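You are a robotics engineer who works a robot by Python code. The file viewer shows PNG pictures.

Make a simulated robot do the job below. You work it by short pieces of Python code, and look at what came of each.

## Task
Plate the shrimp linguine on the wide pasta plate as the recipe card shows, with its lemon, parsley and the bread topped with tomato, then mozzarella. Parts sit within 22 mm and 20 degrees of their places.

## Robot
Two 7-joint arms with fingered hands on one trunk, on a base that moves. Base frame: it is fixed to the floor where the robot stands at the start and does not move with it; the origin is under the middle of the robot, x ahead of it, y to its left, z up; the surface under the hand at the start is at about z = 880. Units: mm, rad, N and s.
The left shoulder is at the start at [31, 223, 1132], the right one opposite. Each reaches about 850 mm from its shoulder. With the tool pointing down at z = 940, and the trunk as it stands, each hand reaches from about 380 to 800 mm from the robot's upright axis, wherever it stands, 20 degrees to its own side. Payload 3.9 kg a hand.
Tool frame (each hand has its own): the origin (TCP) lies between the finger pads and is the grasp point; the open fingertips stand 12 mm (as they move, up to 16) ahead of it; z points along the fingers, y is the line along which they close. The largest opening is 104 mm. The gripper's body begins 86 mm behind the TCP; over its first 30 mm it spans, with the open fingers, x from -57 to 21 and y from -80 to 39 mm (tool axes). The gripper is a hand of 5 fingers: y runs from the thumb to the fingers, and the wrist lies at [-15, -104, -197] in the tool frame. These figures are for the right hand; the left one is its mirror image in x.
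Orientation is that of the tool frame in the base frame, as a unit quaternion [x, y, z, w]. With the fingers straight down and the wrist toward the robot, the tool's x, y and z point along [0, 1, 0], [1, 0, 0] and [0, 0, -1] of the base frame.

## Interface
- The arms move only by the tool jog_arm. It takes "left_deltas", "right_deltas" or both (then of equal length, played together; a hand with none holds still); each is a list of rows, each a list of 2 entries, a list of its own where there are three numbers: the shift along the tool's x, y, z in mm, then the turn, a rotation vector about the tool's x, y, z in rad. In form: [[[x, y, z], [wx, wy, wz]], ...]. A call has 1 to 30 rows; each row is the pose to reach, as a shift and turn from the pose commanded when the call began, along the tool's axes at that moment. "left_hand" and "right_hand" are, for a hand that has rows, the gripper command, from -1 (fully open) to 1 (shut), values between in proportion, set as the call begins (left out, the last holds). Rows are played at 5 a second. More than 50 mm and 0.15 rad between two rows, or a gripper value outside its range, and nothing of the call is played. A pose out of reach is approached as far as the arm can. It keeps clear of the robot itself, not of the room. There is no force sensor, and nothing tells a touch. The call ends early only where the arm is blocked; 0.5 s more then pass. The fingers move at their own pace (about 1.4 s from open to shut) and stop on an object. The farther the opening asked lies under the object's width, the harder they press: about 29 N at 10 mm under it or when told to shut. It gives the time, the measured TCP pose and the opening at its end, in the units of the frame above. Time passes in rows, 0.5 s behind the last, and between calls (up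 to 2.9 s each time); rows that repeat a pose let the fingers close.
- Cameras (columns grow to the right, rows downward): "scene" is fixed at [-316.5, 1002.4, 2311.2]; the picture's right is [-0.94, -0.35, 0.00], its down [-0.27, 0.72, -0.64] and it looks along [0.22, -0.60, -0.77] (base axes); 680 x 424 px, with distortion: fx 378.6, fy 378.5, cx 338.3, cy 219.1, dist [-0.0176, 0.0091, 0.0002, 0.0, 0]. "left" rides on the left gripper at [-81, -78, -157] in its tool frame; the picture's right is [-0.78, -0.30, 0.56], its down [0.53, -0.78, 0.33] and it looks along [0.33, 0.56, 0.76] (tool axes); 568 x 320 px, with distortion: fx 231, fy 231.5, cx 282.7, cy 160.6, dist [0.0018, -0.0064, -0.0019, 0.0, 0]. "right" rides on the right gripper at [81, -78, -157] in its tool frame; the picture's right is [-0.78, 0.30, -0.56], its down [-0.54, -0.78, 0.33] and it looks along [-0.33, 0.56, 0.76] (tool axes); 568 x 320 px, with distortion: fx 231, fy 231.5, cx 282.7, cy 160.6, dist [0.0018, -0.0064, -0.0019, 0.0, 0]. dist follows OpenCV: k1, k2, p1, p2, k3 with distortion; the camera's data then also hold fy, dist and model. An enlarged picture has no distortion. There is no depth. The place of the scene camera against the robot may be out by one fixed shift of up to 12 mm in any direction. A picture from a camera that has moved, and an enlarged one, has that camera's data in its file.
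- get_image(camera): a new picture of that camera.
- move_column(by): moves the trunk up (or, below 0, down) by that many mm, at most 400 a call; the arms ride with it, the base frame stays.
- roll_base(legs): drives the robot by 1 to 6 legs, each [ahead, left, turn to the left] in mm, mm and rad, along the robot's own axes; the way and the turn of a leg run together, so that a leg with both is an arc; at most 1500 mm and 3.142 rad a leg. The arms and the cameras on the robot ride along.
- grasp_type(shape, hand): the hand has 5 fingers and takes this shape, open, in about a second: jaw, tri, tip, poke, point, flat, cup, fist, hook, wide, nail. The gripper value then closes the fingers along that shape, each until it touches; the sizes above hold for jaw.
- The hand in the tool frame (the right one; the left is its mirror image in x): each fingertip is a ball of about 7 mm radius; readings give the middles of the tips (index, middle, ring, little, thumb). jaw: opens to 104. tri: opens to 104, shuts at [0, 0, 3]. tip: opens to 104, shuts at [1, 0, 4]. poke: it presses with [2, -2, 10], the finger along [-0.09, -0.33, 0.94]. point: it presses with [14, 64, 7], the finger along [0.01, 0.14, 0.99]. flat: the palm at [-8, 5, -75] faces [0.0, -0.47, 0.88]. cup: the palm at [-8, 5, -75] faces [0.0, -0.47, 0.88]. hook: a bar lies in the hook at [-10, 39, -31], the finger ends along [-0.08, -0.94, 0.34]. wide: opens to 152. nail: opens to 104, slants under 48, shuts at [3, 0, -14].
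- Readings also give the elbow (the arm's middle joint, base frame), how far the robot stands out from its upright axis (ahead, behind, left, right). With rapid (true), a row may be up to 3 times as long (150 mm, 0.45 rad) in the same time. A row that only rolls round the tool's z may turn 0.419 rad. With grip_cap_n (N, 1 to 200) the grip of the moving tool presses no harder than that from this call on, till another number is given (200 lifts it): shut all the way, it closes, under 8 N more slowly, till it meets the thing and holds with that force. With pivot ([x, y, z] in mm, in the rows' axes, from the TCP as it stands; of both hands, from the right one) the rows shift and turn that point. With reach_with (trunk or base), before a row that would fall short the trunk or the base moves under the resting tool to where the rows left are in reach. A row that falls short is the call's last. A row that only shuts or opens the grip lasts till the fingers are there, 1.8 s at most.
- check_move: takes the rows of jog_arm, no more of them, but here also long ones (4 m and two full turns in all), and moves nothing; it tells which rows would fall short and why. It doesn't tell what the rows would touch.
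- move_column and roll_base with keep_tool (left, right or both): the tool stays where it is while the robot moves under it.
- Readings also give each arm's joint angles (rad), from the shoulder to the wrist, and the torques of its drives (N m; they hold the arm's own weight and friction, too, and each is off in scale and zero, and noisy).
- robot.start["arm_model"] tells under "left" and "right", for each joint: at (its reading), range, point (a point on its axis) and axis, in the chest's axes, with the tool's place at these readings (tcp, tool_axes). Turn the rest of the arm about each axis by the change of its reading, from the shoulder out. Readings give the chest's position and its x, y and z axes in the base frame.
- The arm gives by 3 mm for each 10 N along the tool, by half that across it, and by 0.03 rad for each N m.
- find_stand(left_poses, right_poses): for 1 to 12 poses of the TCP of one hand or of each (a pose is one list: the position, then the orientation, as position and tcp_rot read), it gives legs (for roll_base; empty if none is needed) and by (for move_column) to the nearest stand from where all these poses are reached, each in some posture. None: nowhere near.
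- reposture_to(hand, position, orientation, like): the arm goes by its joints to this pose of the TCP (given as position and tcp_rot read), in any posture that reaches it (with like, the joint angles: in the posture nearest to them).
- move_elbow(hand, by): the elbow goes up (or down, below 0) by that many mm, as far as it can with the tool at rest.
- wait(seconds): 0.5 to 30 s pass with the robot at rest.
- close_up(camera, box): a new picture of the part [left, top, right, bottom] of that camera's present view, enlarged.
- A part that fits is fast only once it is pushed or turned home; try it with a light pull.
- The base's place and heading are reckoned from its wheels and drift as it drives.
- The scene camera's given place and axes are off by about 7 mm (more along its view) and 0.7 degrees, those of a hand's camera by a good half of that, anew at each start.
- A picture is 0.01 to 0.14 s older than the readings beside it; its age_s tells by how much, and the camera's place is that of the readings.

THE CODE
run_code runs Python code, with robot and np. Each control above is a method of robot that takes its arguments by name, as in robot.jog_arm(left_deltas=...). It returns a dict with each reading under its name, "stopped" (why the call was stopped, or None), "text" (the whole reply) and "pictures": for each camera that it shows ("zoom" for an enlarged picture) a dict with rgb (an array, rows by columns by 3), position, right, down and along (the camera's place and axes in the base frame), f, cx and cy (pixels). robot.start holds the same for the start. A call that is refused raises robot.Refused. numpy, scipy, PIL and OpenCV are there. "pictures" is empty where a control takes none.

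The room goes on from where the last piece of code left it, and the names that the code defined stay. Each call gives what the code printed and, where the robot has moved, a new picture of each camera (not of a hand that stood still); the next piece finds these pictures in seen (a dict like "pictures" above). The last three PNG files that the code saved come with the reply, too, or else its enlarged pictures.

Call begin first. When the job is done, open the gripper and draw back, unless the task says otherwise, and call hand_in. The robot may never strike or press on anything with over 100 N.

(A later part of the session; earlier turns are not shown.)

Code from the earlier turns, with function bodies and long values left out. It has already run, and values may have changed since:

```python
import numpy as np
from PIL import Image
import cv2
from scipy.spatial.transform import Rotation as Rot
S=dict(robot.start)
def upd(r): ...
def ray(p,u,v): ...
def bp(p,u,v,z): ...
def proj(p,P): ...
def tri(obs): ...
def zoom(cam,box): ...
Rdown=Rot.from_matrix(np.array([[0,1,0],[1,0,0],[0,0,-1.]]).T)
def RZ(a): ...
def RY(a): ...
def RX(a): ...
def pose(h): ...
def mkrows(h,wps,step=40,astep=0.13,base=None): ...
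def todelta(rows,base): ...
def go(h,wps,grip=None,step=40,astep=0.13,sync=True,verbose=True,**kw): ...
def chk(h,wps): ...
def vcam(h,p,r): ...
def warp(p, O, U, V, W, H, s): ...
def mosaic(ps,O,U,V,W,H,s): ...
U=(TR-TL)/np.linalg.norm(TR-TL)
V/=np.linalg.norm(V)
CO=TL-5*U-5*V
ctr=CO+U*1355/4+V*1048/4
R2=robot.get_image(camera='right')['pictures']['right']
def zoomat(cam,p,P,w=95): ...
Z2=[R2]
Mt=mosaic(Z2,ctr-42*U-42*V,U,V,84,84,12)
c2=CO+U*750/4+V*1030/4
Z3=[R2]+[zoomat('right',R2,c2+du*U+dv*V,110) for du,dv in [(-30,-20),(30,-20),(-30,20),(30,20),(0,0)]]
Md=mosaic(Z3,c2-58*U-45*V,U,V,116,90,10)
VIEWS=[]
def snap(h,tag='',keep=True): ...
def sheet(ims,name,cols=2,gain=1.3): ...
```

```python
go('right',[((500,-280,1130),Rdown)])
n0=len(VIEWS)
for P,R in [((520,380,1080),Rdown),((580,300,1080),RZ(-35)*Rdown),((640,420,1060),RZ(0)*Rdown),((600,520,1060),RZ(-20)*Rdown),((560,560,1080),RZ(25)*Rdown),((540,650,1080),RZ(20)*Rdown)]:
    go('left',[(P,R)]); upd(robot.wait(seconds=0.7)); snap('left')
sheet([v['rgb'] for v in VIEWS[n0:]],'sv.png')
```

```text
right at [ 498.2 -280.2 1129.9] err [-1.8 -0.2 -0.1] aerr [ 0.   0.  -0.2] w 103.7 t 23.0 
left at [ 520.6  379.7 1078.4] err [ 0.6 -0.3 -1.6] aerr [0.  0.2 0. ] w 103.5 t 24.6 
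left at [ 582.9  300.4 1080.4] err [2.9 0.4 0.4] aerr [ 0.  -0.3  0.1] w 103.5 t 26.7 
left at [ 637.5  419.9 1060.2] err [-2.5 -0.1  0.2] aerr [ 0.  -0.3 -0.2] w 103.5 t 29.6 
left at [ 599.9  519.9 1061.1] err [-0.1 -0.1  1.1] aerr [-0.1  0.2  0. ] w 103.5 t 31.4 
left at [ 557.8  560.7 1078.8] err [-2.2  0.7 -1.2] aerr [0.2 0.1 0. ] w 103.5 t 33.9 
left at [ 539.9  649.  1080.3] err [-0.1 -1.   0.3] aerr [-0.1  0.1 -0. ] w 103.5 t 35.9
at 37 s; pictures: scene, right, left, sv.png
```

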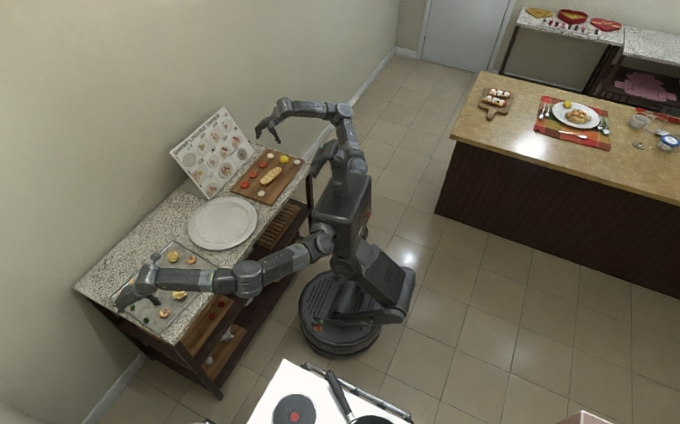

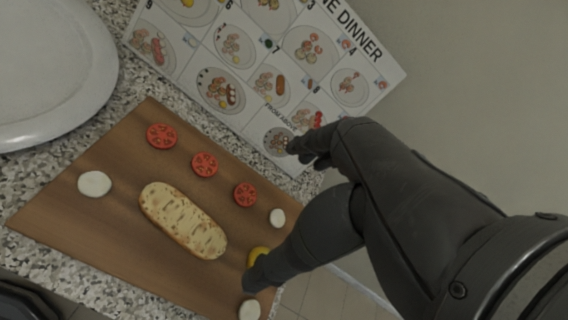

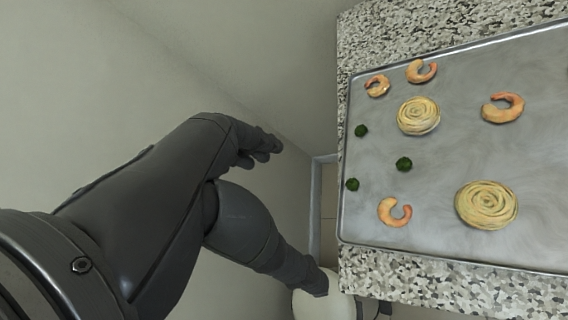

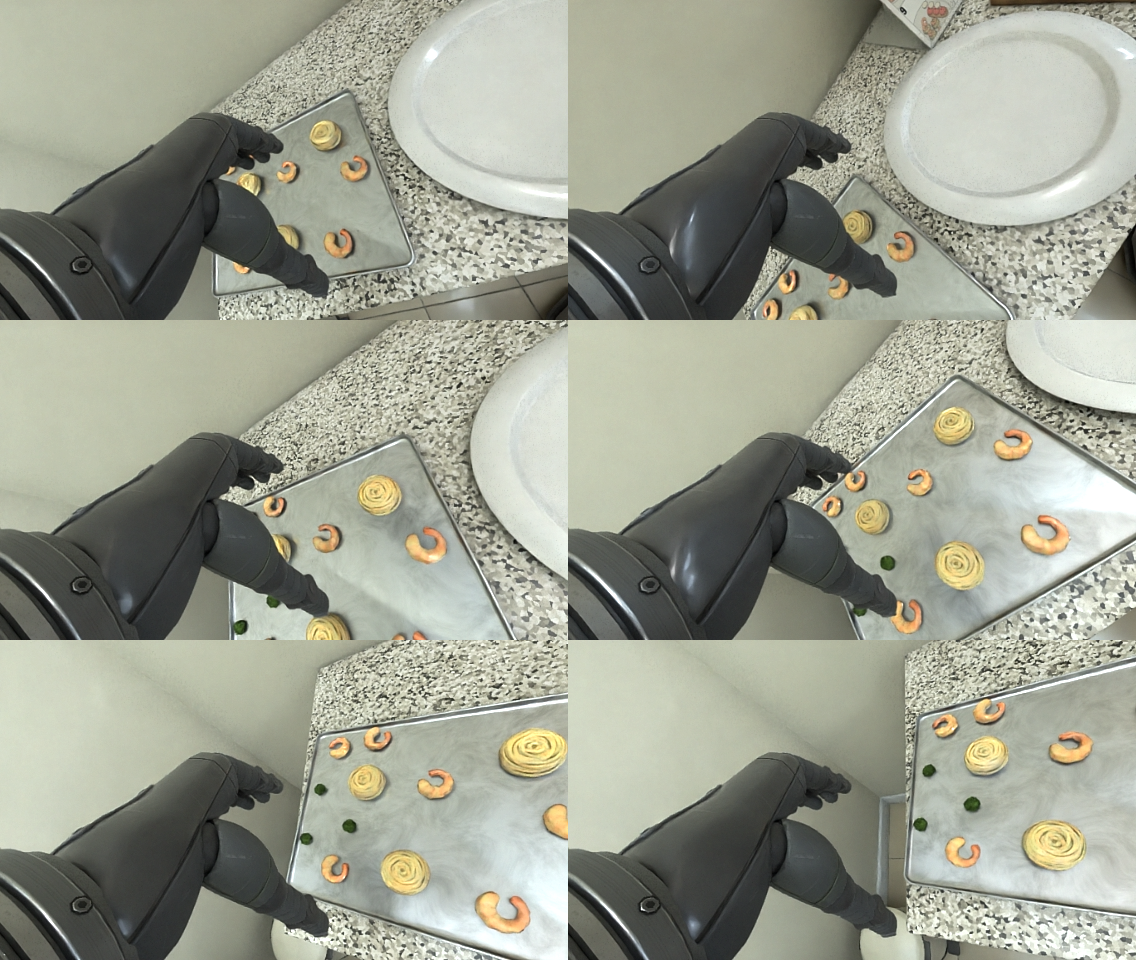

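```python
from scipy.optimize import least_squares
for h in ('left','right'):
    p=dict(robot.start['pictures'][h]);p['hand']=h;p['tag']='start';p['base']=robot.start['robot x, y, heading'];VIEWS.append(p)
p=dict(seen['right']);p['hand']='right';p['tag']='park';VIEWS.append(p)
HM={}
m=np.zeros((320,568),np.uint8)
cv2.fillPoly(m,[np.array([(278,140),(345,108),(380,112),(510,205),(568,205),(568,320),(385,320),(355,258),(290,290),(240,302),(235,270),(285,225),(310,185),(280,165)])],1)
HM['right']=m>0
m=np.zeros((320,568),np.uint8)
cv2.fillPoly(m,[np.array([(290,140),(220,106),(185,112),(50,203),(0,203),(0,320),(175,320),(208,256),(280,295),(335,305),(335,270),(285,225),(255,185),(288,165)])],1)
HM['left']=m>0
def ortho(p,z,x0,x1,y0,y1,s=1.0,mask=True):
    im,mk=warp(p,(x1,y1,z),(0,-1,0),(-1,0,0),y1-y0,x1-x0,s)
    if mask and 'hand' in p and 'dist' in p:
        q=dict(p);q['rgb']=(HM[p['hand']]*255).astype(np.uint8)
        hm,_=warp(q,(x1,y1,z),(0,-1,0),(-1,0,0),y1-y0,x1-x0,s); mk=mk&(hm<10)
    return im,mk
sift=cv2.SIFT_create(contrastThreshold=0.02)
def feats(p,z=880,box=(380,1000,-470,720),s=1.2):
    im,mk=ortho(p,z,*box,s)
    g=cv2.cvtColor(im,cv2.COLOR_RGB2GRAY)
    mk=cv2.erode(mk.astype(np.uint8),np.ones((15,15),np.uint8))
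    k,d=sift.detectAndCompute(g,mk)
    if not k: return None
    xy=np.array([[box[1]-q.pt[1]/s,box[3]-q.pt[0]/s,z] for q in k])
    return xy,d,proj(p,xy)
F=[feats(p) for p in VIEWS]
bf=cv2.BFMatcher()
def match(Fa,Fb,maxd=25):
    ms=bf.knnMatch(Fa[1],Fb[1],k=2)
    g=[(a.queryIdx,a.trainIdx) for a,b in ms if a.distance<0.75*b.distance and np.linalg.norm(Fa[0][a.queryIdx]-Fb[0][a.trainIdx])<maxd]
    return np.array(g).reshape(-1,2)
PAIRS=[]
for i in range(len(VIEWS)):
    for j in range(i+1,len(VIEWS)):
        g=match(F[i],F[j])
        if len(g)>=8:
            PAIRS.append((i,j,g)); print(i,j,len(g),np.median(F[i][0][g[:,0]]-F[j][0][g[:,1]],0)[:2],end=' | ')
```

```text
code6:16: RuntimeWarning: overflow encountered in cast
  u=(p['f']*x+p['cx']).astype(np.float32);v=(p.get('fy',p['f'])*y+p['cy']).astype(np.float32)
0 1 325 [-0.9  1.7] | 0 2 208 [-2.7  5.6] | 0 3 104 [-2.8 -0.3] | 0 4 20 [-0.1 -1.8] | 0 5 28 [-1.4 -0.4] | 0 14 164 [-0.7  0.5] | 1 2 238 [-5.8 -5.8] | 1 3 153 [-2.  -0.6] | 1 4 34 [ 1. -2.] | 1 5 43 [ 0.  -0.5] | 1 14 240 [-1.1 -1.6] | 2 3 198 [-0.3  0.3] | 2 4 70 [ 1.8 -1.2] | 2 5 49 [0.7 0.1] | 2 7 11 [5.9 1.2] | 2 13 9 [ 1.1 -0.2] | 2 14 331 [1.5 1.6] | 3 4 198 [ 1.9 -1. ] | 3 5 176 [1.1 0.1] | 3 6 14 [3.8 2. ] | 3 7 43 [6.  1.2] | 3 13 53 [1.  0.8] | 3 14 281 [2.  0.2] | 4 5 194 [-0.9  1.3] | 4 6 81 [2.6 1.5] | 4 7 103 [4.5 1.7] | 4 8 51 [0.7 2.8] | 4 9 40 [2.2 1.8] | 4 12 63 [2.3 2. ] | 4 13 189 [-0.4  1.8] | 4 14 84 [-0.1  1.8] | 5 6 203 [2.4 1.4] | 5 7 178 [4.5 0.7] | 5 8 193 [1.2 1.3] | 5 9 142 [2.7 0.2] | 5 12 47 [3.1 1.3] | 5 13 132 [0.1 0.7] | 5 14 83 [0.9 0.6] | 6 7 440 [ 1.9 -1.5] | 6 8 337 [-1.  -0.1] | 6 9 269 [ 0.6 -0.9] | 6 10 53 [-0.1  2.7] | 6 11 45 [-1.2  2.9] | 6 12 212 [-0.4 -1. ] | 6 13 125 [-3.3 -0.2] | 7 8 127 [-2.9  1.4] |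 7 9 97 [-1.3  0.3] | 7 12 146 [-2.3  0.5] | 7 13 120 [-5.4  1. ] | 7 14 18 [-4.6 -0.2] | 8 9 366 [ 1.6 -0.9] | 8 10 188 [0.9 2.7] | 8 11 32 [2.4 2.3] | 8 12 57 [ 1.  -0.6] | 8 13 46 [-1.5 -0.4] | 9 10 128 [-1.1  3.3] | 9 11 58 [0.4 2.8] | 9 12 40 [-0.8  0.5] | 9 13 40 [-3.3  0.4] | 10 11 342 [ 1.4 -0.4] | 10 12 11 [-0.9 -2.8] | 12 13 132 [-3.3  0.4] | 13 14 37 [0.5 0.4] |
at 37 s; pictures: none, as the robot has not moved
```

```python
def rays_cam(p,uv):
    K=np.array([[p['f'],0,p['cx']],[0,p.get('fy',p['f']),p['cy']],[0,0,1]])
    xy=cv2.undistortPoints(np.array(uv,float)[:,None],K,np.array(p.get('dist',np.zeros(5)),float))[:,0]
    d=np.c_[xy,np.ones(len(xy))];return d/np.linalg.norm(d,axis=1)[:,None]
def Rc(p):
    M=np.array([p['right'],p['down'],p['along']]).T
    u,_,vt=np.linalg.svd(M);return u@vt
rng=np.random.default_rng(0)
def ontable(P):
    x,y=P[:,0],P[:,1]
    plate=np.hypot(x-590,y-100)<200
    tray=(y>270)&(y<680)&(x>450)&(x<830)
    board=(y<-50)
    return ~plate&~tray&~board
DATA=[]
for i,j,g in PAIRS:
    if len(g)>80: g=g[rng.choice(len(g),80,replace=False)]
    DATA.append((i,j,rays_cam(VIEWS[i],F[i][2][g[:,0]]),rays_cam(VIEWS[j],F[j][2][g[:,1]]),ontable(F[i][0][g[:,0]])))
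RC=[Rc(p) for p in VIEWS]
def cams(x):
    out=[]
    for k,p in enumerate(VIEWS):
        m=x[0:6] if p['hand']=='left' else x[6:12]
        e=x[13+6*k:19+6*k]
        R=RC[k]@Rot.from_rotvec((m[:3]+e[:3])*1e-3).as_matrix()
        out.append((p['position']+RC[k]@(m[3:]+e[3:]),R))
    return out
def res(x):
    C=cams(x);r=[];zt=x[12]
    for i,j,a,b,t in DATA:
        da=a@C[i][1].T;db=b@C[j][1].T
        n=np.cross(da,db);n/=np.linalg.norm(n,axis=1)[:,None]
        r.append((n@(C[i][0]-C[j][0]))[~t])
        if t.any():
            Pa=C[i][0]+da[t]*((zt-C[i][0][2])/da[t][:,2])[:,None];Pb=C[j][0]+db[t]*((zt-C[j][0][2])/db[t][:,2])[:,None]
            r.append((Pa-Pb)[:,:2].ravel()*0.7)
    r=np.concatenate(r)
    r=np.sign(r)*np.sqrt(2*0.5**2*np.log1p((r/0.5)**2/2))/0.5*0.4
    e=x[13:].reshape(-1,6)
    return np.r_[r,(e[:,:3]/1.5).ravel(),(e[:,3:]/0.5).ravel(),x[0:3]/7,x[3:6]/4,x[6:9]/7,x[9:12]/4]
x0=np.zeros(13+6*len(VIEWS));x0[12]=880
sol=least_squares(res,x0,max_nfev=40)
X=sol.x;print(X[:6],X[6:12],X[12]);print(X[13:].reshape(-1,6));print(np.median(np.abs(res(x0))),np.median(np.abs(sol.fun)))
cov=np.linalg.inv(sol.jac.T@sol.jac);print(np.sqrt(np.diag(cov))[:13])
```

```text
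[ 0.6  4.3 -3.1 -3.9  1.1  4.5] [-2.1 -5.8 -0.   1.4 -0.7 -1.3] 879.7509277103673
[[ 0.7  0.6  0.3  0.2 -0.2  0. ]
 [-1.  -1.1 -0.7 -0.6  0.2  0.5]
 [-0.  -0.5  0.5 -0.2  0.1 -0.8]
 [-1.2 -0.9  0.3 -0.2  0.7 -0.1]
 [-0.2  1.2  0.2  0.5 -0.4  0.2]
 [ 0.3 -0.2 -0.7  0.   0.   0.4]
 [ 0.5  0.3  0.1 -0.  -0.1  0.4]
 [-0.1 -1.7  0.8 -0.4  0.  -0.1]
 [-0.6  1.2  1.1  0.5  0.4 -0.1]
 [ 1.1  1.3  1.1  0.3 -0.2  0.3]
 [-0.7 -1.  -0.1 -0.3  0.1 -0.1]
 [-0.5 -0.1 -1.4 -0.3 -0.  -0.2]
 [ 0.3  0.2 -1.8  0.2 -0.3 -0.2]
 [ 0.5  0.   0.  -0.  -0.2 -0.1]
 [ 0.8  0.7  0.1  0.3 -0.2 -0.1]]
0.6156598224761822 0.1917658780341707
[1.2 1.2 1.2 1.7 1.2 2.2 1.2 1.4 1.3 1.7 1.1 2.2 2.9]
at 37 s; pictures: none, as the robot has not moved
```

```python
MC={'left':X[0:6].copy(),'right':X[6:12].copy()}
def corr(p,h=None):
    h=h or p['hand'];q=dict(p);q['hand']=h
    if q.get('corr'): return q
    R=Rc(p);m=MC[h]
    R2=R@Rot.from_rotvec(m[:3]*1e-3).as_matrix()
    q['position']=p['position']+R@m[3:];q['right'],q['down'],q['along']=R2.T;q['corr']=True
    return q
CV=[corr(p) for p in VIEWS]
def omap(ps,z,box,s,grid=50,gain=1.3,marks=()):
    x0,x1,y0,y1=box;out=None
    for p in ps:
        im,mk=ortho(p,z,x0,x1,y0,y1,s)
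        if out is None: out=np.zeros_like(im)
        out[mk]=im[mk]
    out=np.clip(out*gain,0,255).astype(np.uint8)
    if grid:
        ov=out.copy()
        for x in range(int(np.ceil(x0/grid)*grid),int(x1),grid):
            v=int(round((x1-x)*s));cv2.line(ov,(0,v),(out.shape[1],v),(0,255,255),1);cv2.putText(out,str(x),(2,v-2),0,0.4,(0,0,255),1);cv2.putText(ov,str(x),(2,v-2),0,0.4,(0,0,255),1)
        for y in range(int(np.ceil(y0/grid)*grid),int(y1),grid):
            u=int(round((y1-y)*s));cv2.line(ov,(u,0),(u,out.shape[0]),(0,255,255),1);cv2.putText(out,str(y),(u+2,12),0,0.4,(0,0,255),1);cv2.putText(ov,str(y),(u+2,12),0,0.4,(0,0,255),1)
        out=cv2.addWeighted(ov,0.35,out,0.65,0)
    for mk in marks:
        u,v=(y1-mk[1])*s,(x1-mk[0])*s
        cv2.drawMarker(out,(int(round(u)),int(round(v))),(255,0,255),cv2.MARKER_CROSS,10,1)
        if len(mk)>2: cv2.circle(out,(int(round(u)),int(round(v))),int(round(mk[2]*s)),(255,0,255),1)
    return out
import warnings;warnings.filterwarnings('ignore')
o=omap([CV[k] for k in (12,13,6,7,5,4,3,14,2,0,11,10,9)],884,(350,1000,-500,750),1.3)
Image.fromarray(o).save('map.png')
```

```text
at 37 s; pictures: map.png
```

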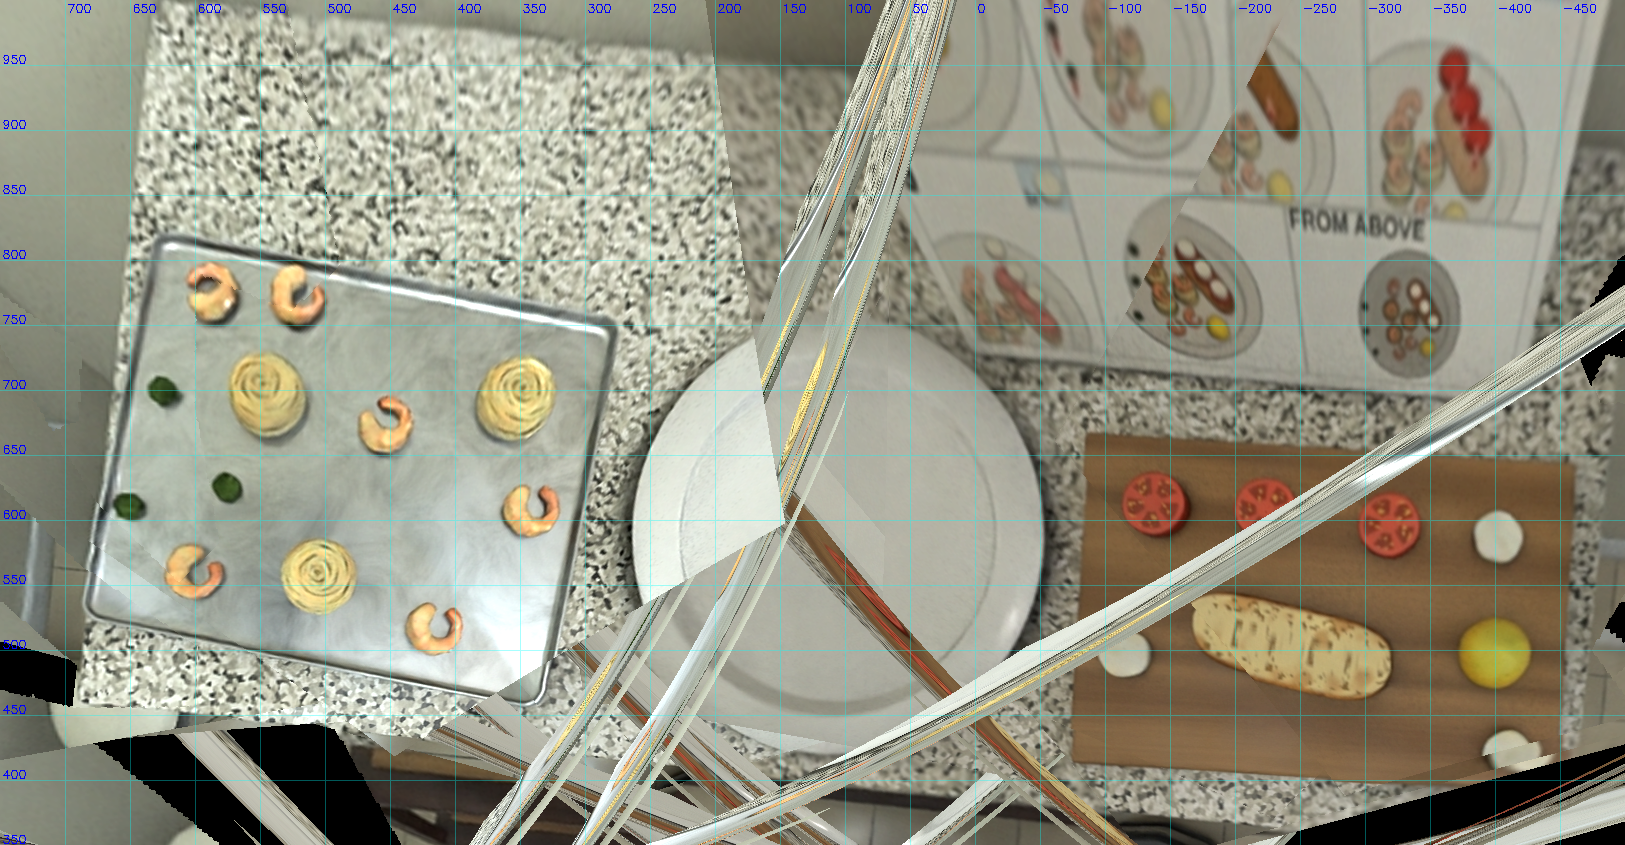

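```python
def warp(p,O,U,V,W,H,s):
    gx,gy=np.meshgrid(np.arange(int(W*s))/s,np.arange(int(H*s))/s)
    P=np.array(O)+gx[...,None]*np.array(U)+gy[...,None]*np.array(V)-p['position']
    c=np.stack([P@p['right'],P@p['down'],P@p['along']],-1)
    cz=np.maximum(c[...,2],1e-3)
    x=np.clip(c[...,0]/cz,-5,5);y=np.clip(c[...,1]/cz,-5,5)
    ok=(x*x+y*y<2.6)&(c[...,2]>1)
    d=p.get('dist',None)
    if d is not None:
        r2=x*x+y*y;k=1+d[0]*r2+d[1]*r2*r2
        x,y=x*k+2*d[2]*x*y+d[3]*(r2+2*x*x),y*k+d[2]*(r2+2*y*y)+2*d[3]*x*y
    u=(p['f']*x+p['cx']).astype(np.float32);v=(p.get('fy',p['f'])*y+p['cy']).astype(np.float32)
    im=cv2.remap(np.ascontiguousarray(p['rgb']),u,v,cv2.INTER_CUBIC)
    h,w=p['rgb'].shape[:2]
    m=(u>=1)&(u<=w-2)&(v>=1)&(v<=h-2)&ok
    return im,m
ims=[omap([CV[k]],898,(400,780,-90,290),1.5,marks=[(583,105,155),(583,105,120)]) for k in (4,5,7,13,12,6)]
sheet(ims,'pl.png',3,1)
```

```text
at 37 s; pictures: pl.png
```

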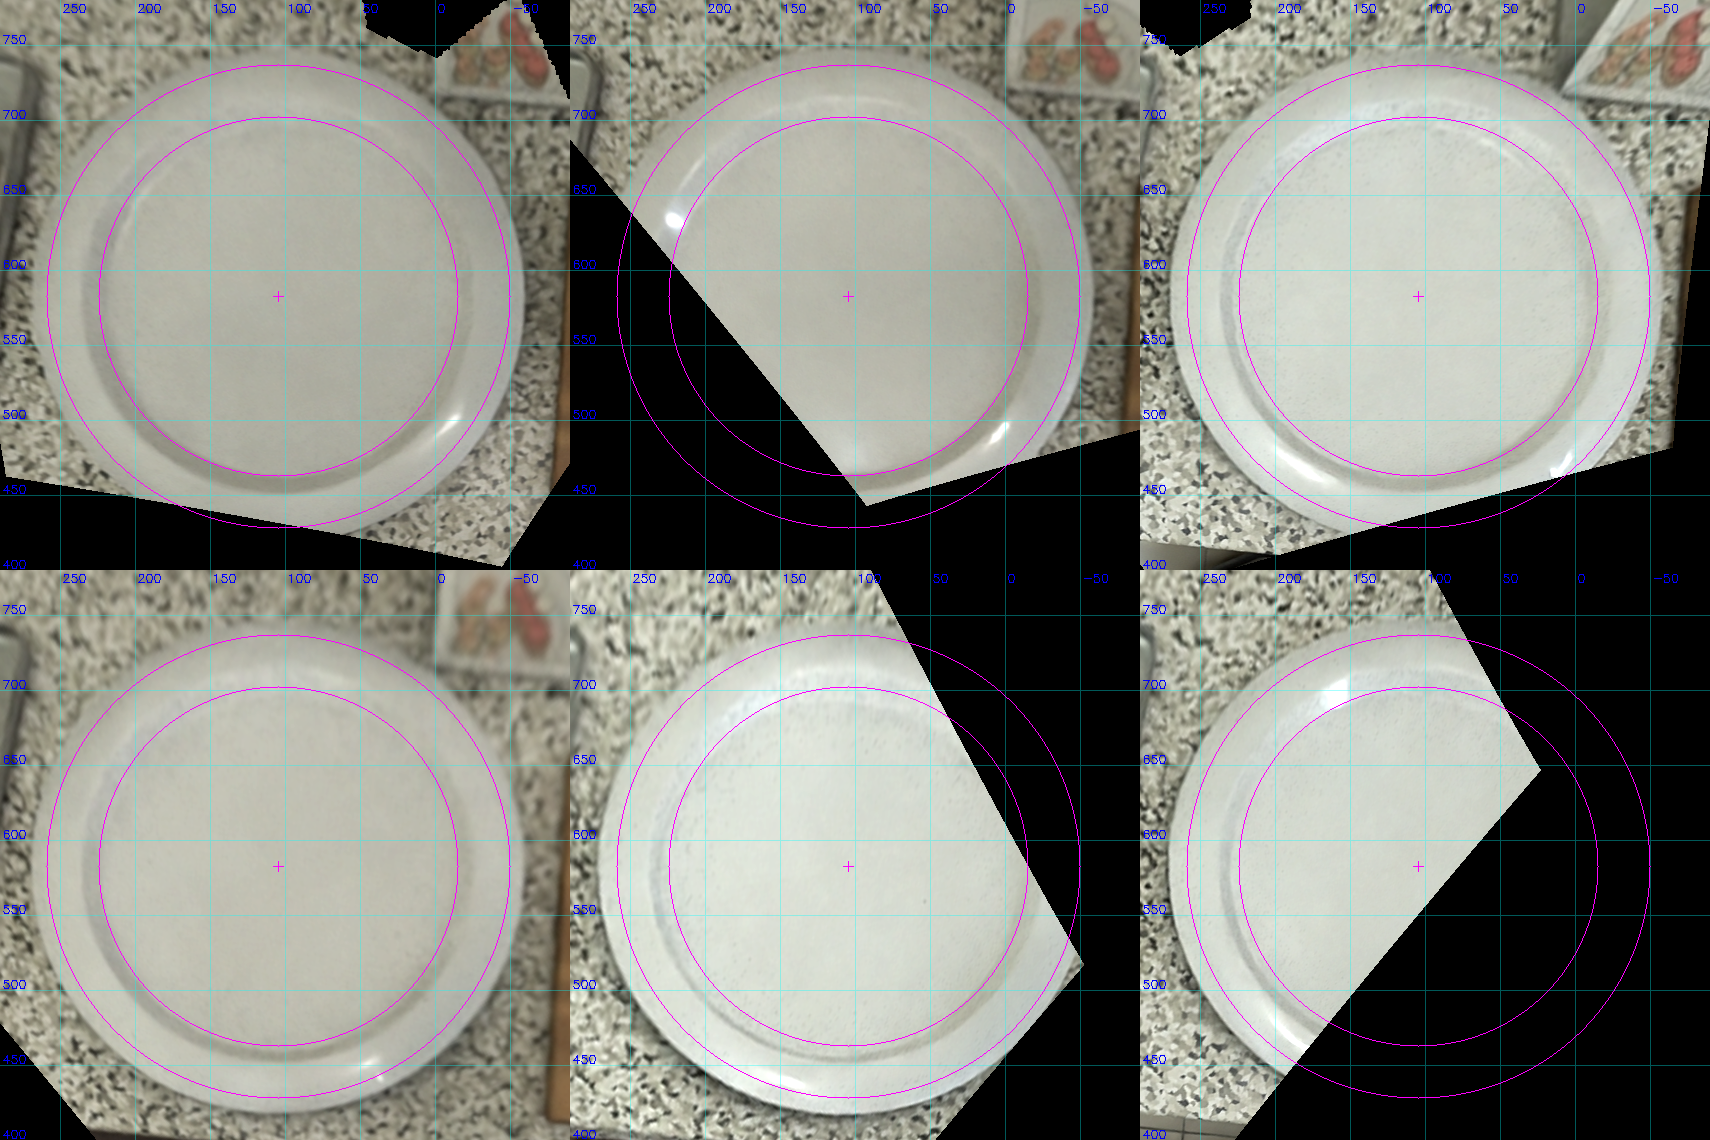

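```python
go('left',[((520,330,1100),Rdown)])
def grip(h,g,n=1,**kw):
    r=upd(robot.jog_arm(**{h+'_deltas':[[[0,0,0],[0,0,0]]]*n,h+'_hand':float(g)},**kw));return r
TAB={}
for sh in ('tri','tip','nail'):
    r=upd(robot.grasp_type(shape=sh,hand='left'))
    TAB[sh]=[]
    for g in (-1,-0.5,-0.25,0,0.25,0.5,0.75,1):
        grip('left',g,2)
        TAB[sh].append((g,S['left_grip_width'],np.array(S['left_fingertips'])))
        print(sh,g,S['left_grip_width'],S['left_fingertips'])
grip('left',0)
```

```text
left at [ 521.2  329.4 1101.1] err [ 1.2 -0.6  1.1] aerr [ 0.2 -0.3  0.2] w 103.5 t 38.9 
tri -1 102.1 [[-8.3, 58.4, 3.3], [8.6, 58.2, 4.3], [24.9, -6.8, -54.0], [36.0, -8.4, -61.8], [0.2, -60.0, 1.6]]
tri -0.5 77.1 [[-10.0, 46.2, 4.6], [9.5, 45.6, 4.0], [24.7, -7.1, -55.9], [36.3, -8.0, -62.0], [-0.1, -46.2, 2.7]]
tri -0.25 63.9 [[-8.8, 39.2, 4.3], [8.9, 39.3, 3.9], [25.7, -6.9, -55.8], [36.9, -7.8, -62.0], [0.5, -40.1, 3.2]]
tri 0 51.4 [[-9.5, 33.4, 4.2], [8.8, 33.3, 4.2], [25.7, -6.9, -55.8], [35.2, -8.0, -62.0], [0.1, -32.9, 2.7]]
tri 0.25 37.8 [[-8.7, 25.8, 4.2], [7.9, 26.1, 4.2], [25.7, -6.9, -55.8], [36.1, -8.8, -62.0], [0.0, -26.4, 3.1]]
tri 0.5 26.6 [[-8.8, 19.0, 3.4], [8.4, 19.5, 4.4], [25.7, -6.9, -55.8], [36.2, -8.3, -61.6], [-0.5, -20.9, 3.8]]
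tri 0.75 12.7 [[-9.0, 12.6, 4.1], [8.7, 13.0, 2.6], [25.7, -6.9, -55.8], [37.3, -7.5, -61.7], [0.0, -11.8, 2.2]]
tri 1 0.0 [[-9.0, 1.9, 4.0], [8.7, 1.7, 3.2], [24.6, -7.2, -57.8], [36.2, -7.6, -64.8], [-0.2, -2.9, 1.9]]
tip -1 95.6 [[0.3, 57.0, 3.0], [9.6, -4.3, -46.8], [24.6, -7.3, -55.5], [37.1, -8.1, -62.0], [0.0, -60.4, 1.4]]
tip -0.5 81.2 [[0.0, 46.4, 4.1], [9.6, -4.3, -46.8], [24.9, -7.7, -55.3], [37.1, -8.1, -62.0], [0.0, -47.5, 4.2]]
tip -0.25 67.0 [[0.2, 39.4, 4.3], [9.6, -4.3, -46.8], [24.9, -7.7, -55.3], [37.1, -8.1, -62.0], [-0.4, -39.8, 3.0]]
tip 0 51.3 [[0.3, 32.8, 3.6], [9.6, -4.3, -46.8], [24.9, -7.7, -55.3], [36.6, -8.2, -62.0], [0.3, -33.8, 3.1]]
tip 0.25 37.4 [[0.1, 26.3, 4.0], [9.6, -4.3, -46.8], [25.6, -6.6, -55.7], [36.6, -8.2, -62.0], [-0.3, -27.3, 2.9]]
tip 0.5 24.7 [[-0.7, 20.0, 3.8], [9.6, -4.3, -46.8], [25.3, -7.5, -55.0], [35.9, -7.9, -61.4], [-0.3, -20.7, 3.4]]
tip 0.75 15.7 [[-1.0, 12.7, 4.1], [9.6, -4.3, -46.8], [25.6, -7.1, -56.1], [36.5, -7.9, -61.9], [-0.3, -13.5, 2.8]]
tip 1 0.0 [[-2.6, 2.2, 3.2], [9.2, -3.8, -52.5], [25.2, -7.4, -59.4], [35.9, -6.8, -66.1], [5.3, -1.8, 1.1]]
nail -1 96.0 [[0.3, 55.6, 2.9], [9.2, -4.2, -47.5], [25.2, -7.0, -54.7], [36.9, -8.3, -62.1], [-0.3, -59.1, 0.0]]
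nail -0.5 74.7 [[0.0, 39.9, 4.1], [9.2, -4.2, -47.5], [25.3, -7.4, -56.5], [35.3, -8.4, -63.4], [-0.2, -40.1, 4.3]]
nail -0.25 65.2 [[0.2, 40.1, -1.2], [9.2, -4.2, -47.5], [25.1, -7.0, -54.9], [36.1, -7.8, -62.2], [0.4, -39.5, -2.7]]
nail 0 51.8 [[0.1, 32.2, -10.9], [9.2, -4.2, -47.5], [25.4, -7.5, -55.4], [37.1, -7.2, -61.8], [-0.1, -34.4, -11.8]]
nail 0.25 40.0 [[-1.8, 25.7, -14.1], [9.2, -4.2, -47.5], [25.4, -6.8, -54.8], [36.5, -7.5, -61.9], [-1.1, -28.3, -15.3]]
nail 0.5 25.9 [[-1.8, 19.7, -13.9], [9.2, -4.2, -47.5], [25.4, -6.8, -54.8], [36.1, -8.3, -61.8], [-2.3, -21.3, -15.0]]
nail 0.75 13.1 [[-3.0, 13.7, -14.1], [9.2, -4.2, -47.5], [25.4, -6.8, -54.8], [37.3, -8.4, -62.0], [-3.2, -15.1, -14.5]]
nail 1 0.0 [[-3.8, 2.6, -14.2], [8.1, -3.2, -51.2], [24.1, -7.5, -58.4], [35.9, -7.8, -64.9], [-2.8, -7.6, -15.9]]
at 75 s; pictures: scene, left
```

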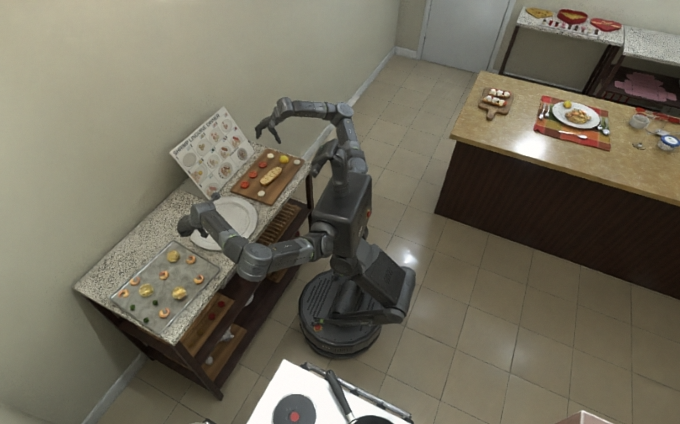

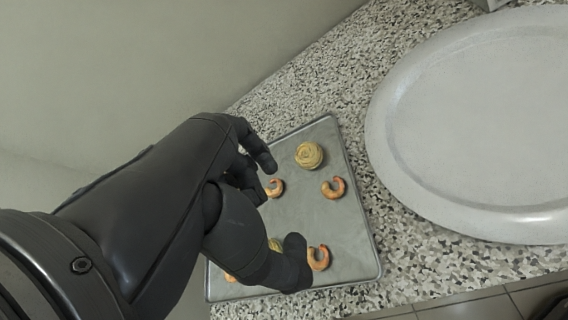

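```python
P,R=(480,60,1090),RZ(20)*RX(50)*Rdown
c=vcam('right',P,R);print(c['position'],proj(c,pose('left')[0]))
chk('right',[(P,R)])
```

```text
[ 430.   -30.2 1251.6] [[156.3  95.1]]
every row is in reach
right fingertips at the last pose, as now bent (base frame): [[529.0, 86.0, 1093.0], [533.0, 76.0, 1079.0], [538.0, 63.0, 1069.0], [545.0, 40.0, 1069.0], [421.0, 41.0, 1089.0]]
at 75 s; pictures: scene
```

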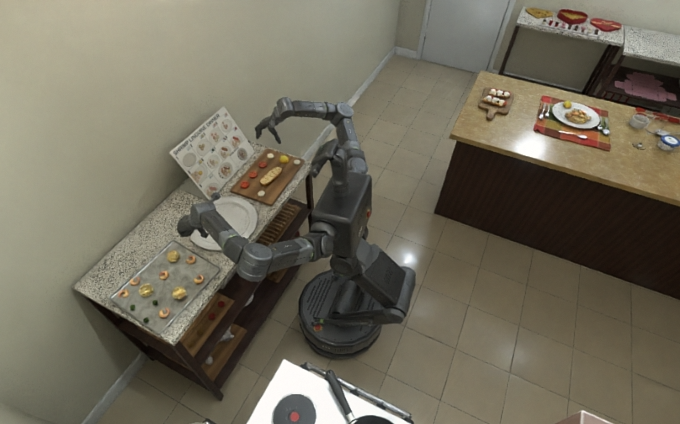

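```python
go('right',[((490,40,1040),RZ(15)*RX(55)*Rdown)])
go('left',[((520,330,1160),Rdown)])
ims=[]
def sideview():
    p=snap('right',keep=False);tp,tr=pose('left')
    z=corr(zoomat('right',p,tp+[0,0,25],190),'right')
    im,m=warp(z,tp+tr.apply([0,-80,-80]),tr.apply([0,1,0]),tr.apply([0,0,1]),160,110,4)
    im=np.clip(im*2.2,0,255).astype(np.uint8)
    for k in range(-80,30,10):
        cv2.line(im,(0,(k+80)*4),(12,(k+80)*4),(255,255,0),1);cv2.putText(im,str(k),(14,(k+80)*4+4),0,0.35,(255,255,0),1)
    for t in np.array(S['left_fingertips'])[[0,4]]:
        cv2.circle(im,(int((t[1]+80)*4),int((t[2]+80)*4)),28,(255,0,255),1)
    cv2.drawMarker(im,(320,320),(0,255,0))
    return im
for g in (0,0.2,0.6):
    grip('left',g,2);ims.append(sideview())
upd(robot.grasp_type(shape='tip',hand='left'))
for g in (-0.3,0.2,0.6):
    grip('left',g,2);ims.append(sideview())
sheet(ims,'f.png',3,1)
```

```text
right at [ 484.8   38.9 1039.9] err [-5.2 -1.1 -0.1] aerr [-0. -0.  0.] w 103.7 t 77.4 
left at [ 521.4  328.4 1158.8] err [ 1.4 -1.6 -1.2] aerr [-0.1  0.2 -0.3] w 51.4 t 78.2
at 87 s; pictures: scene, right, left, f.png
```

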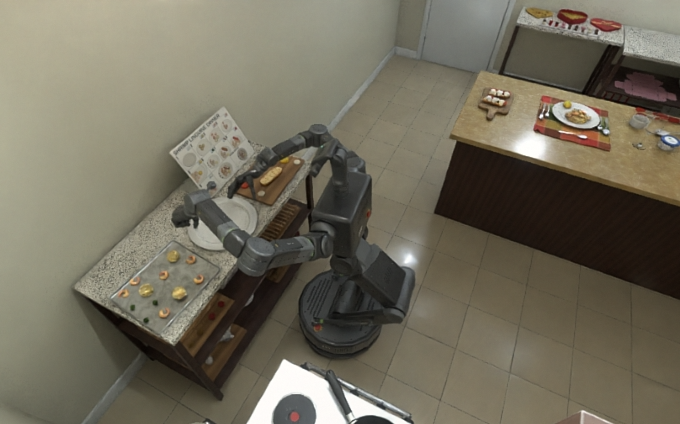

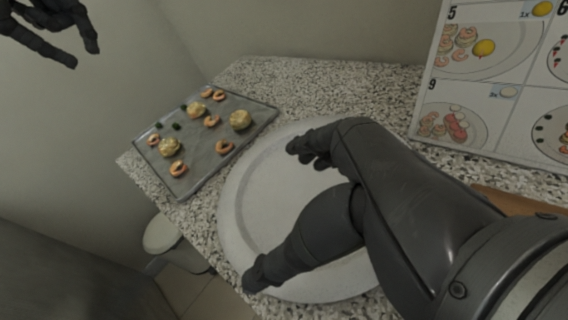

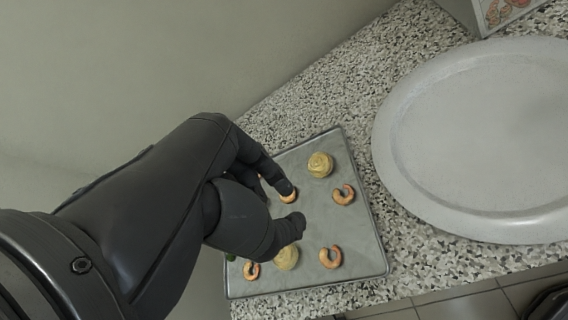

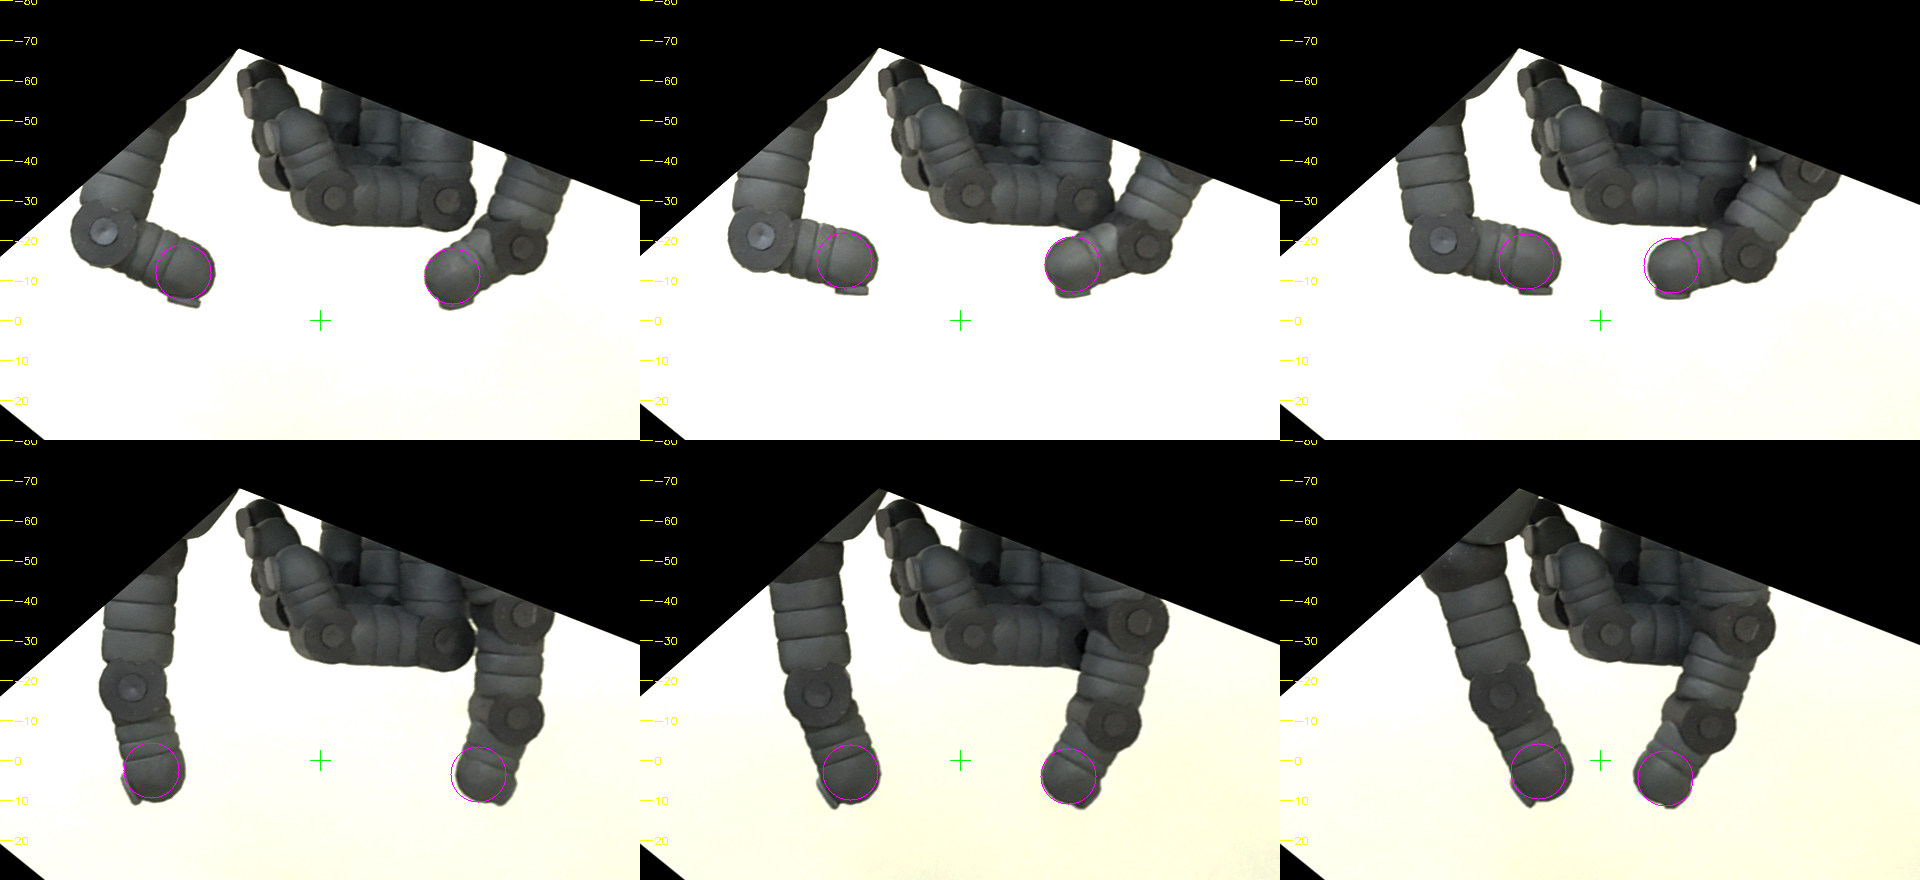

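```python
p=snap('right');pc=corr(p)
zs=[corr(zoomat('right',pc,P,95),'right') for P in [(690,355,895),(560,505,895),(650,560,890)]]
ims=[]
for z,P in zip(zs,[(693,354,882),(557,505,882),(694,543,882)]):
    P=np.array(P,float);d=P-z['position'];print('elev',np.degrees(np.arcsin(-d[2]/np.linalg.norm(d))));d/=np.linalg.norm(d)
    u=np.cross(d,[0,0,1]);u/=np.linalg.norm(u);v=np.cross(d,u)
    im,m=warp(z,P-90*u-60*v,u,v,180,110,5);ims.append(im)
sheet(ims,'f.png',2,1.8)
```

```text
elev 32.7486645029869
elev 28.510189626402322
elev 25.575536833733263
at 87 s; pictures: f.png
```

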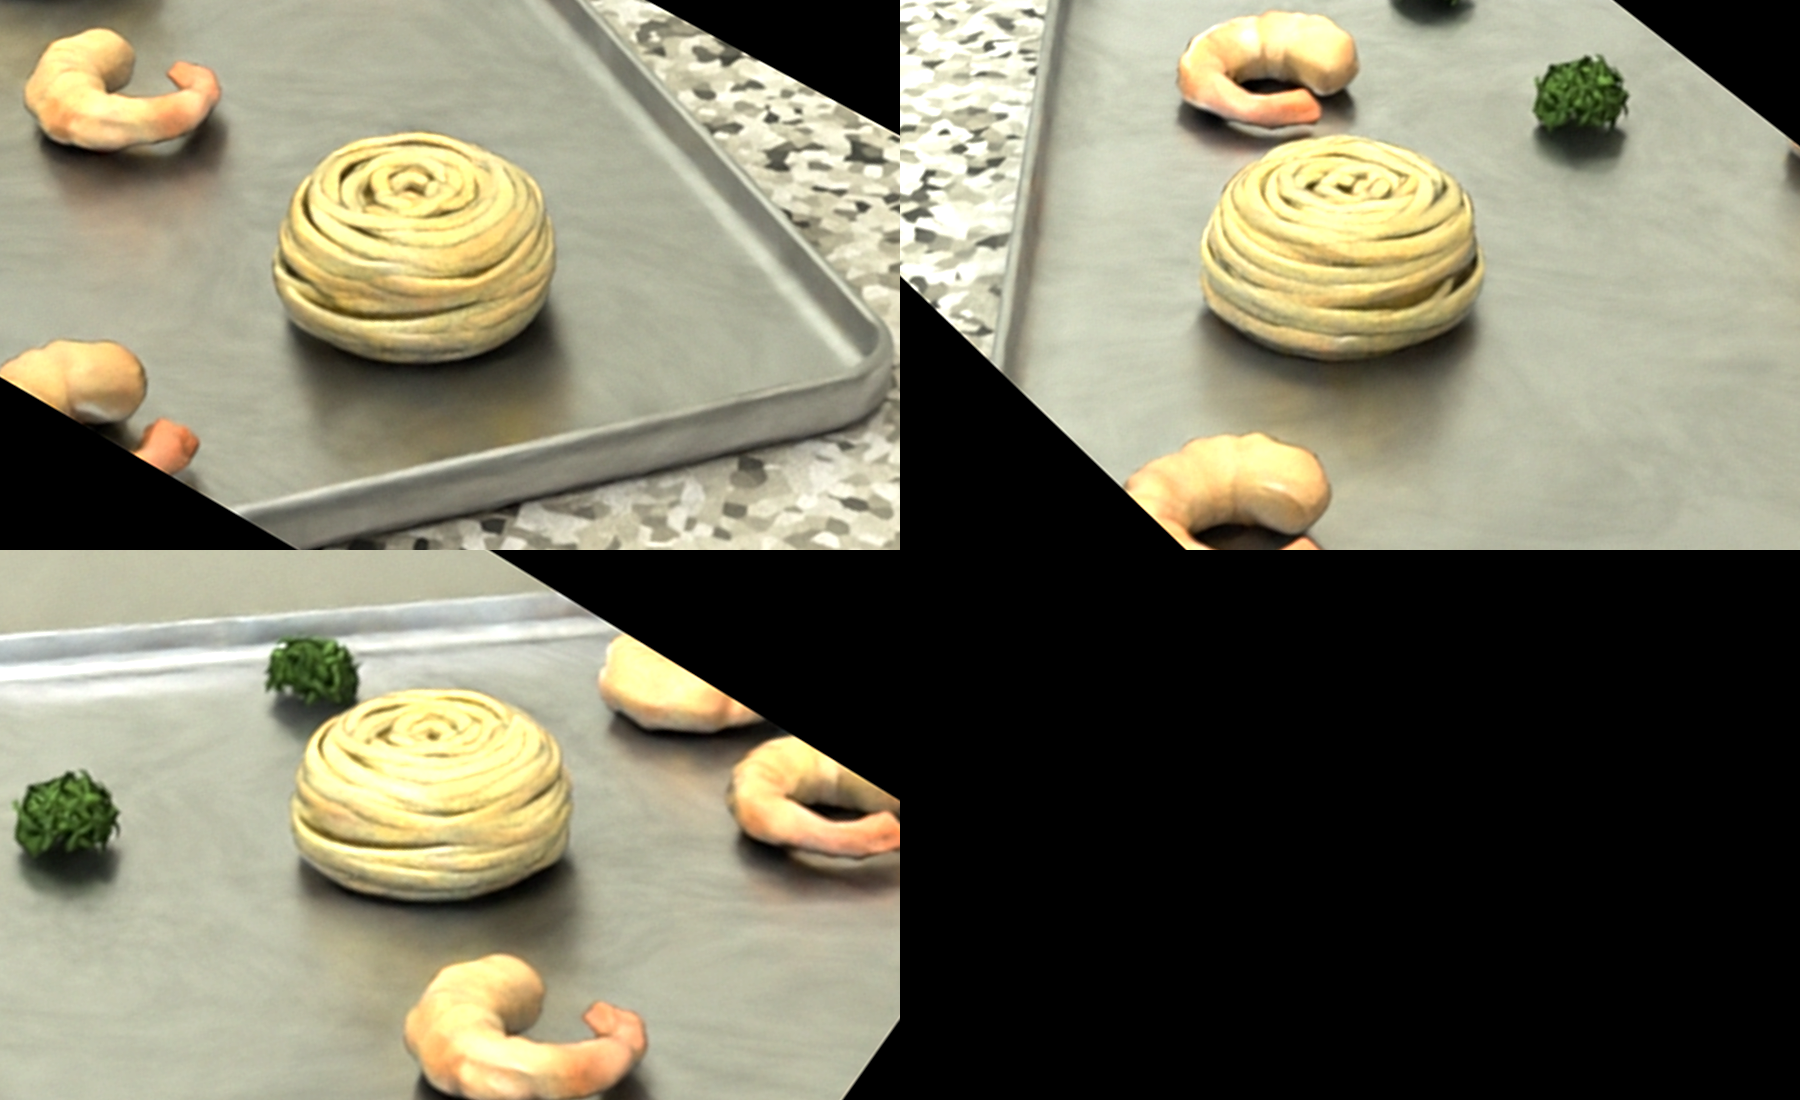

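```python
go('right',[((470,-300,1120),Rdown)])
go('left',[((520,330,1100),Rdown)])
s=robot.get_image(camera='scene')['pictures']['scene']
print('stove',bp(s,283,360,900),bp(s,248,423,900),bp(s,413,423,900))
for uv in [(299,318),(338,357),(381,325),(320,352),(303,300)]: print('base',bp(s,*uv,60),bp(s,*uv,150))
print('leg',bp(s,219,399,0),bp(s,312,222,0))
def Q(R): return [float(x) for x in R.as_quat()]
ps=[[775,587,895]+Q(RZ(30)*Rdown),[772,520,895]+Q(RZ(50)*Rdown),[610,650,895]+Q(RZ(0)*Rdown),[517,416,895]+Q(RZ(60)*Rdown),[580,106,900]+Q(RZ(-30)*Rdown),[520,100,900]+Q(RZ(35)*Rdown),[660,150,900]+Q(RZ(-30)*Rdown)]
r=robot.find_stand(left_poses=ps);print(r['text'])
z=zoom('scene',[200,200,430,410])
```

```text
right at [ 469.9 -300.5 1120.2] err [-0.1 -0.5  0.2] aerr [ 0.2 -0.2  0. ] w 103.7 t 89.4 
left at [ 520.6  330.2 1097.7] err [ 0.6  0.2 -2.3] aerr [ 0.2 -0.   0.2] w 19.2 t 90.3 
stove [ 48.9 605.1 900. ] [ 67.8 837.6 900. ] [-452.5  645.6  900. ]
base [286.2  91.3  60. ] [262.1 127.8 150. ]
base [-33.1 238.9  60. ] [-44.4 269.4 150. ]
base [-217.   -43.8   60. ] [-221.   -2.  150.]
base [ 78.7 248.1  60. ] [ 62.9 278.2 150. ]
base [313.3 -34.1  60. ] [288.2   7.3 150. ]
leg [528.8 680.6   0. ] [ 537.9 -713.5    0. ]
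legs: [[75.0, 150.0, 0.0], [0.0, 0.0, -0.262]]
by: -100.0
at 90 s; pictures: scene, right, left, 162_zoom.png
```

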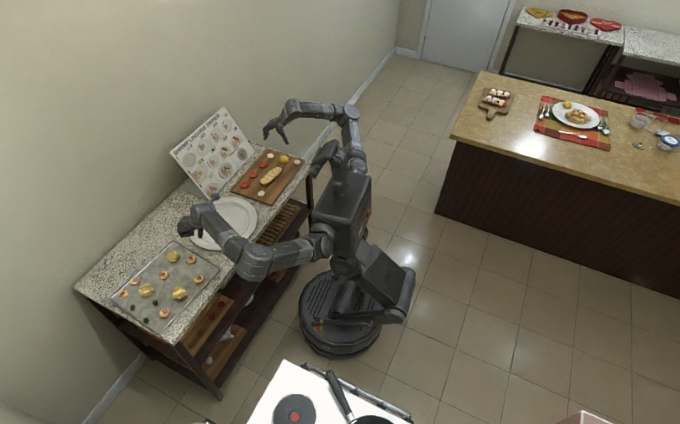

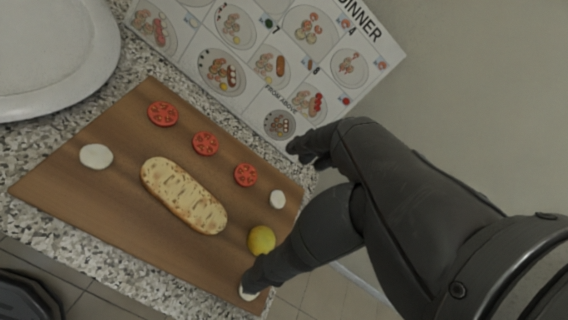

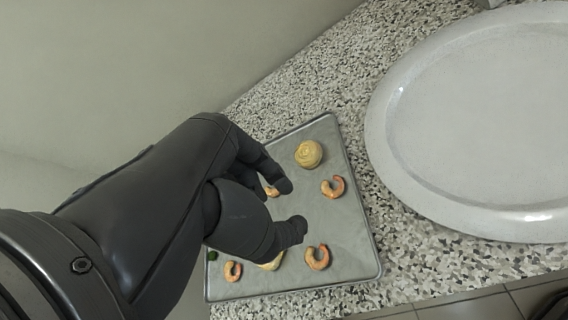

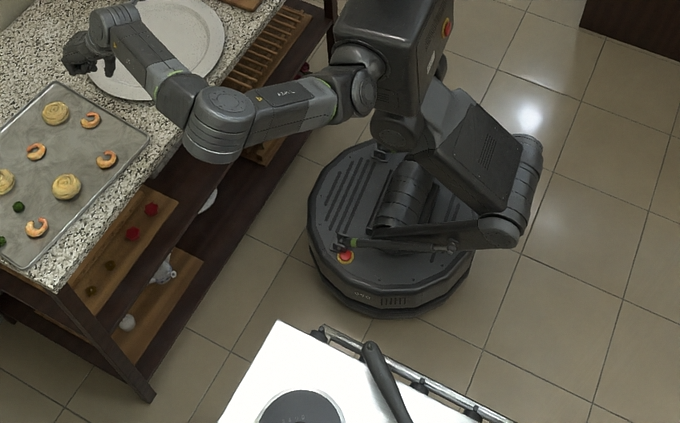

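```python
AM=robot.start['arm_model']
def rod(a,t):
    K=np.array([[0,-a[2],a[1]],[a[2],0,-a[0]],[-a[1],a[0],0]]);return np.eye(3)+np.sin(t)*K+(1-np.cos(t))*K@K
ARM={h:dict(at=np.array(m['at']),rng=np.array(m['range']),pt=np.array(m['point']),ax=np.array(m['axis'])/np.linalg.norm(m['axis'],axis=1)[:,None],tcp=np.array(m['tcp']),R=np.array(m['tool_axes']).T) for h,m in AM.items()}
def fk(h,q):
    m=ARM[h];R=np.eye(3);t=np.zeros(3);P=[];A=[]
    for i in range(7):
        P.append(R@m['pt'][i]+t);A.append(R@m['ax'][i])
        Ri=rod(m['ax'][i],q[i]-m['at'][i]);t=R@(m['pt'][i]-Ri@m['pt'][i])+t;R=R@Ri
    return R@m['tcp']+t,R@m['R'],np.array(P),np.array(A)
def ik(h,p,R,q0,it=60,margin=0.08):
    q=np.array(q0,float);lo,hi=ARM[h]['rng'][:,0]+margin,ARM[h]['rng'][:,1]-margin
    for _ in range(it):
        pp,RR,P,A=fk(h,q)
        e=np.r_[(p-pp)/300,Rot.from_matrix(R@RR.T).as_rotvec()]
        if np.linalg.norm(e)<2e-3: return q,True
        J=np.r_[np.cross(A,pp-P).T/300,A.T]
        w=np.ones(7)
        for _2 in range(2):
            Jw=J*w;dq=w*(Jw.T@np.linalg.solve(Jw@Jw.T+1e-3*np.eye(6),e))
            w=np.where(((q<=lo)&(dq<0))|((q>=hi)&(dq>0)),0,w)
        q=np.clip(q+dq*min(1,0.4/np.abs(dq).max()),lo,hi)
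    return q,False
def yawrange(h,P,cp,Rc_,q0):
    out=[]
    pl=Rc_.T@(np.array(P)-cp)
    y0=0
    q,ok=ik(h,pl,Rc_.T@(RZ(y0)*Rdown).as_matrix(),q0,150)
    res=[0] if ok else []
    for sgn in (1,-1):
        qq=q.copy()
        for a in range(10,181,10):
            qq,ok=ik(h,pl,Rc_.T@(RZ(y0+sgn*a)*Rdown).as_matrix(),qq)
            if ok: res.append(sgn*a)
            elif res: break
    return (min(res),max(res)) if res else None
cp=np.array(S['chest position']);CA=np.array(S['chest axes']).T
q0=S['left_joint angles'];print(CA@fk('left',q0)[0]+cp,pose('left')[0])
pts=[(775,587,895),(772,520,895),(610,650,895),(517,416,895),(607,342,895),(500,130,900),(583,106,900),(660,150,900),(590,250,910)]
for d in [(75,220,0),(75,220,-60),(100,220,-60),(75,170,-60),(75,220,-120)]:
    print(d,[yawrange('left',P,cp+d,CA,q0) for P in pts])
```

```text
[ 518.6  327.1 1100.1] [ 520.6  330.2 1097.7]
(75, 220, 0) [None, None, (-60, 100), (-120, 30), (-40, -40), None, None, None, None]
(75, 220, -60) [None, None, (-80, 110), (-140, 50), (-70, -10), None, None, None, None]
(100, 220, -60) [(-10, 20), None, (-90, 130), (-150, 50), (-80, 0), None, None, None, None]
(75, 170, -60) [None, None, (-60, 120), (-150, 80), (-90, 20), None, None, None, (-50, -40)]
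(75, 220, -120) [None, None, (-90, 110), (-140, 50), (-80, -10), None, None, None, None]
at 90 s; pictures: none, as the robot has not moved
```

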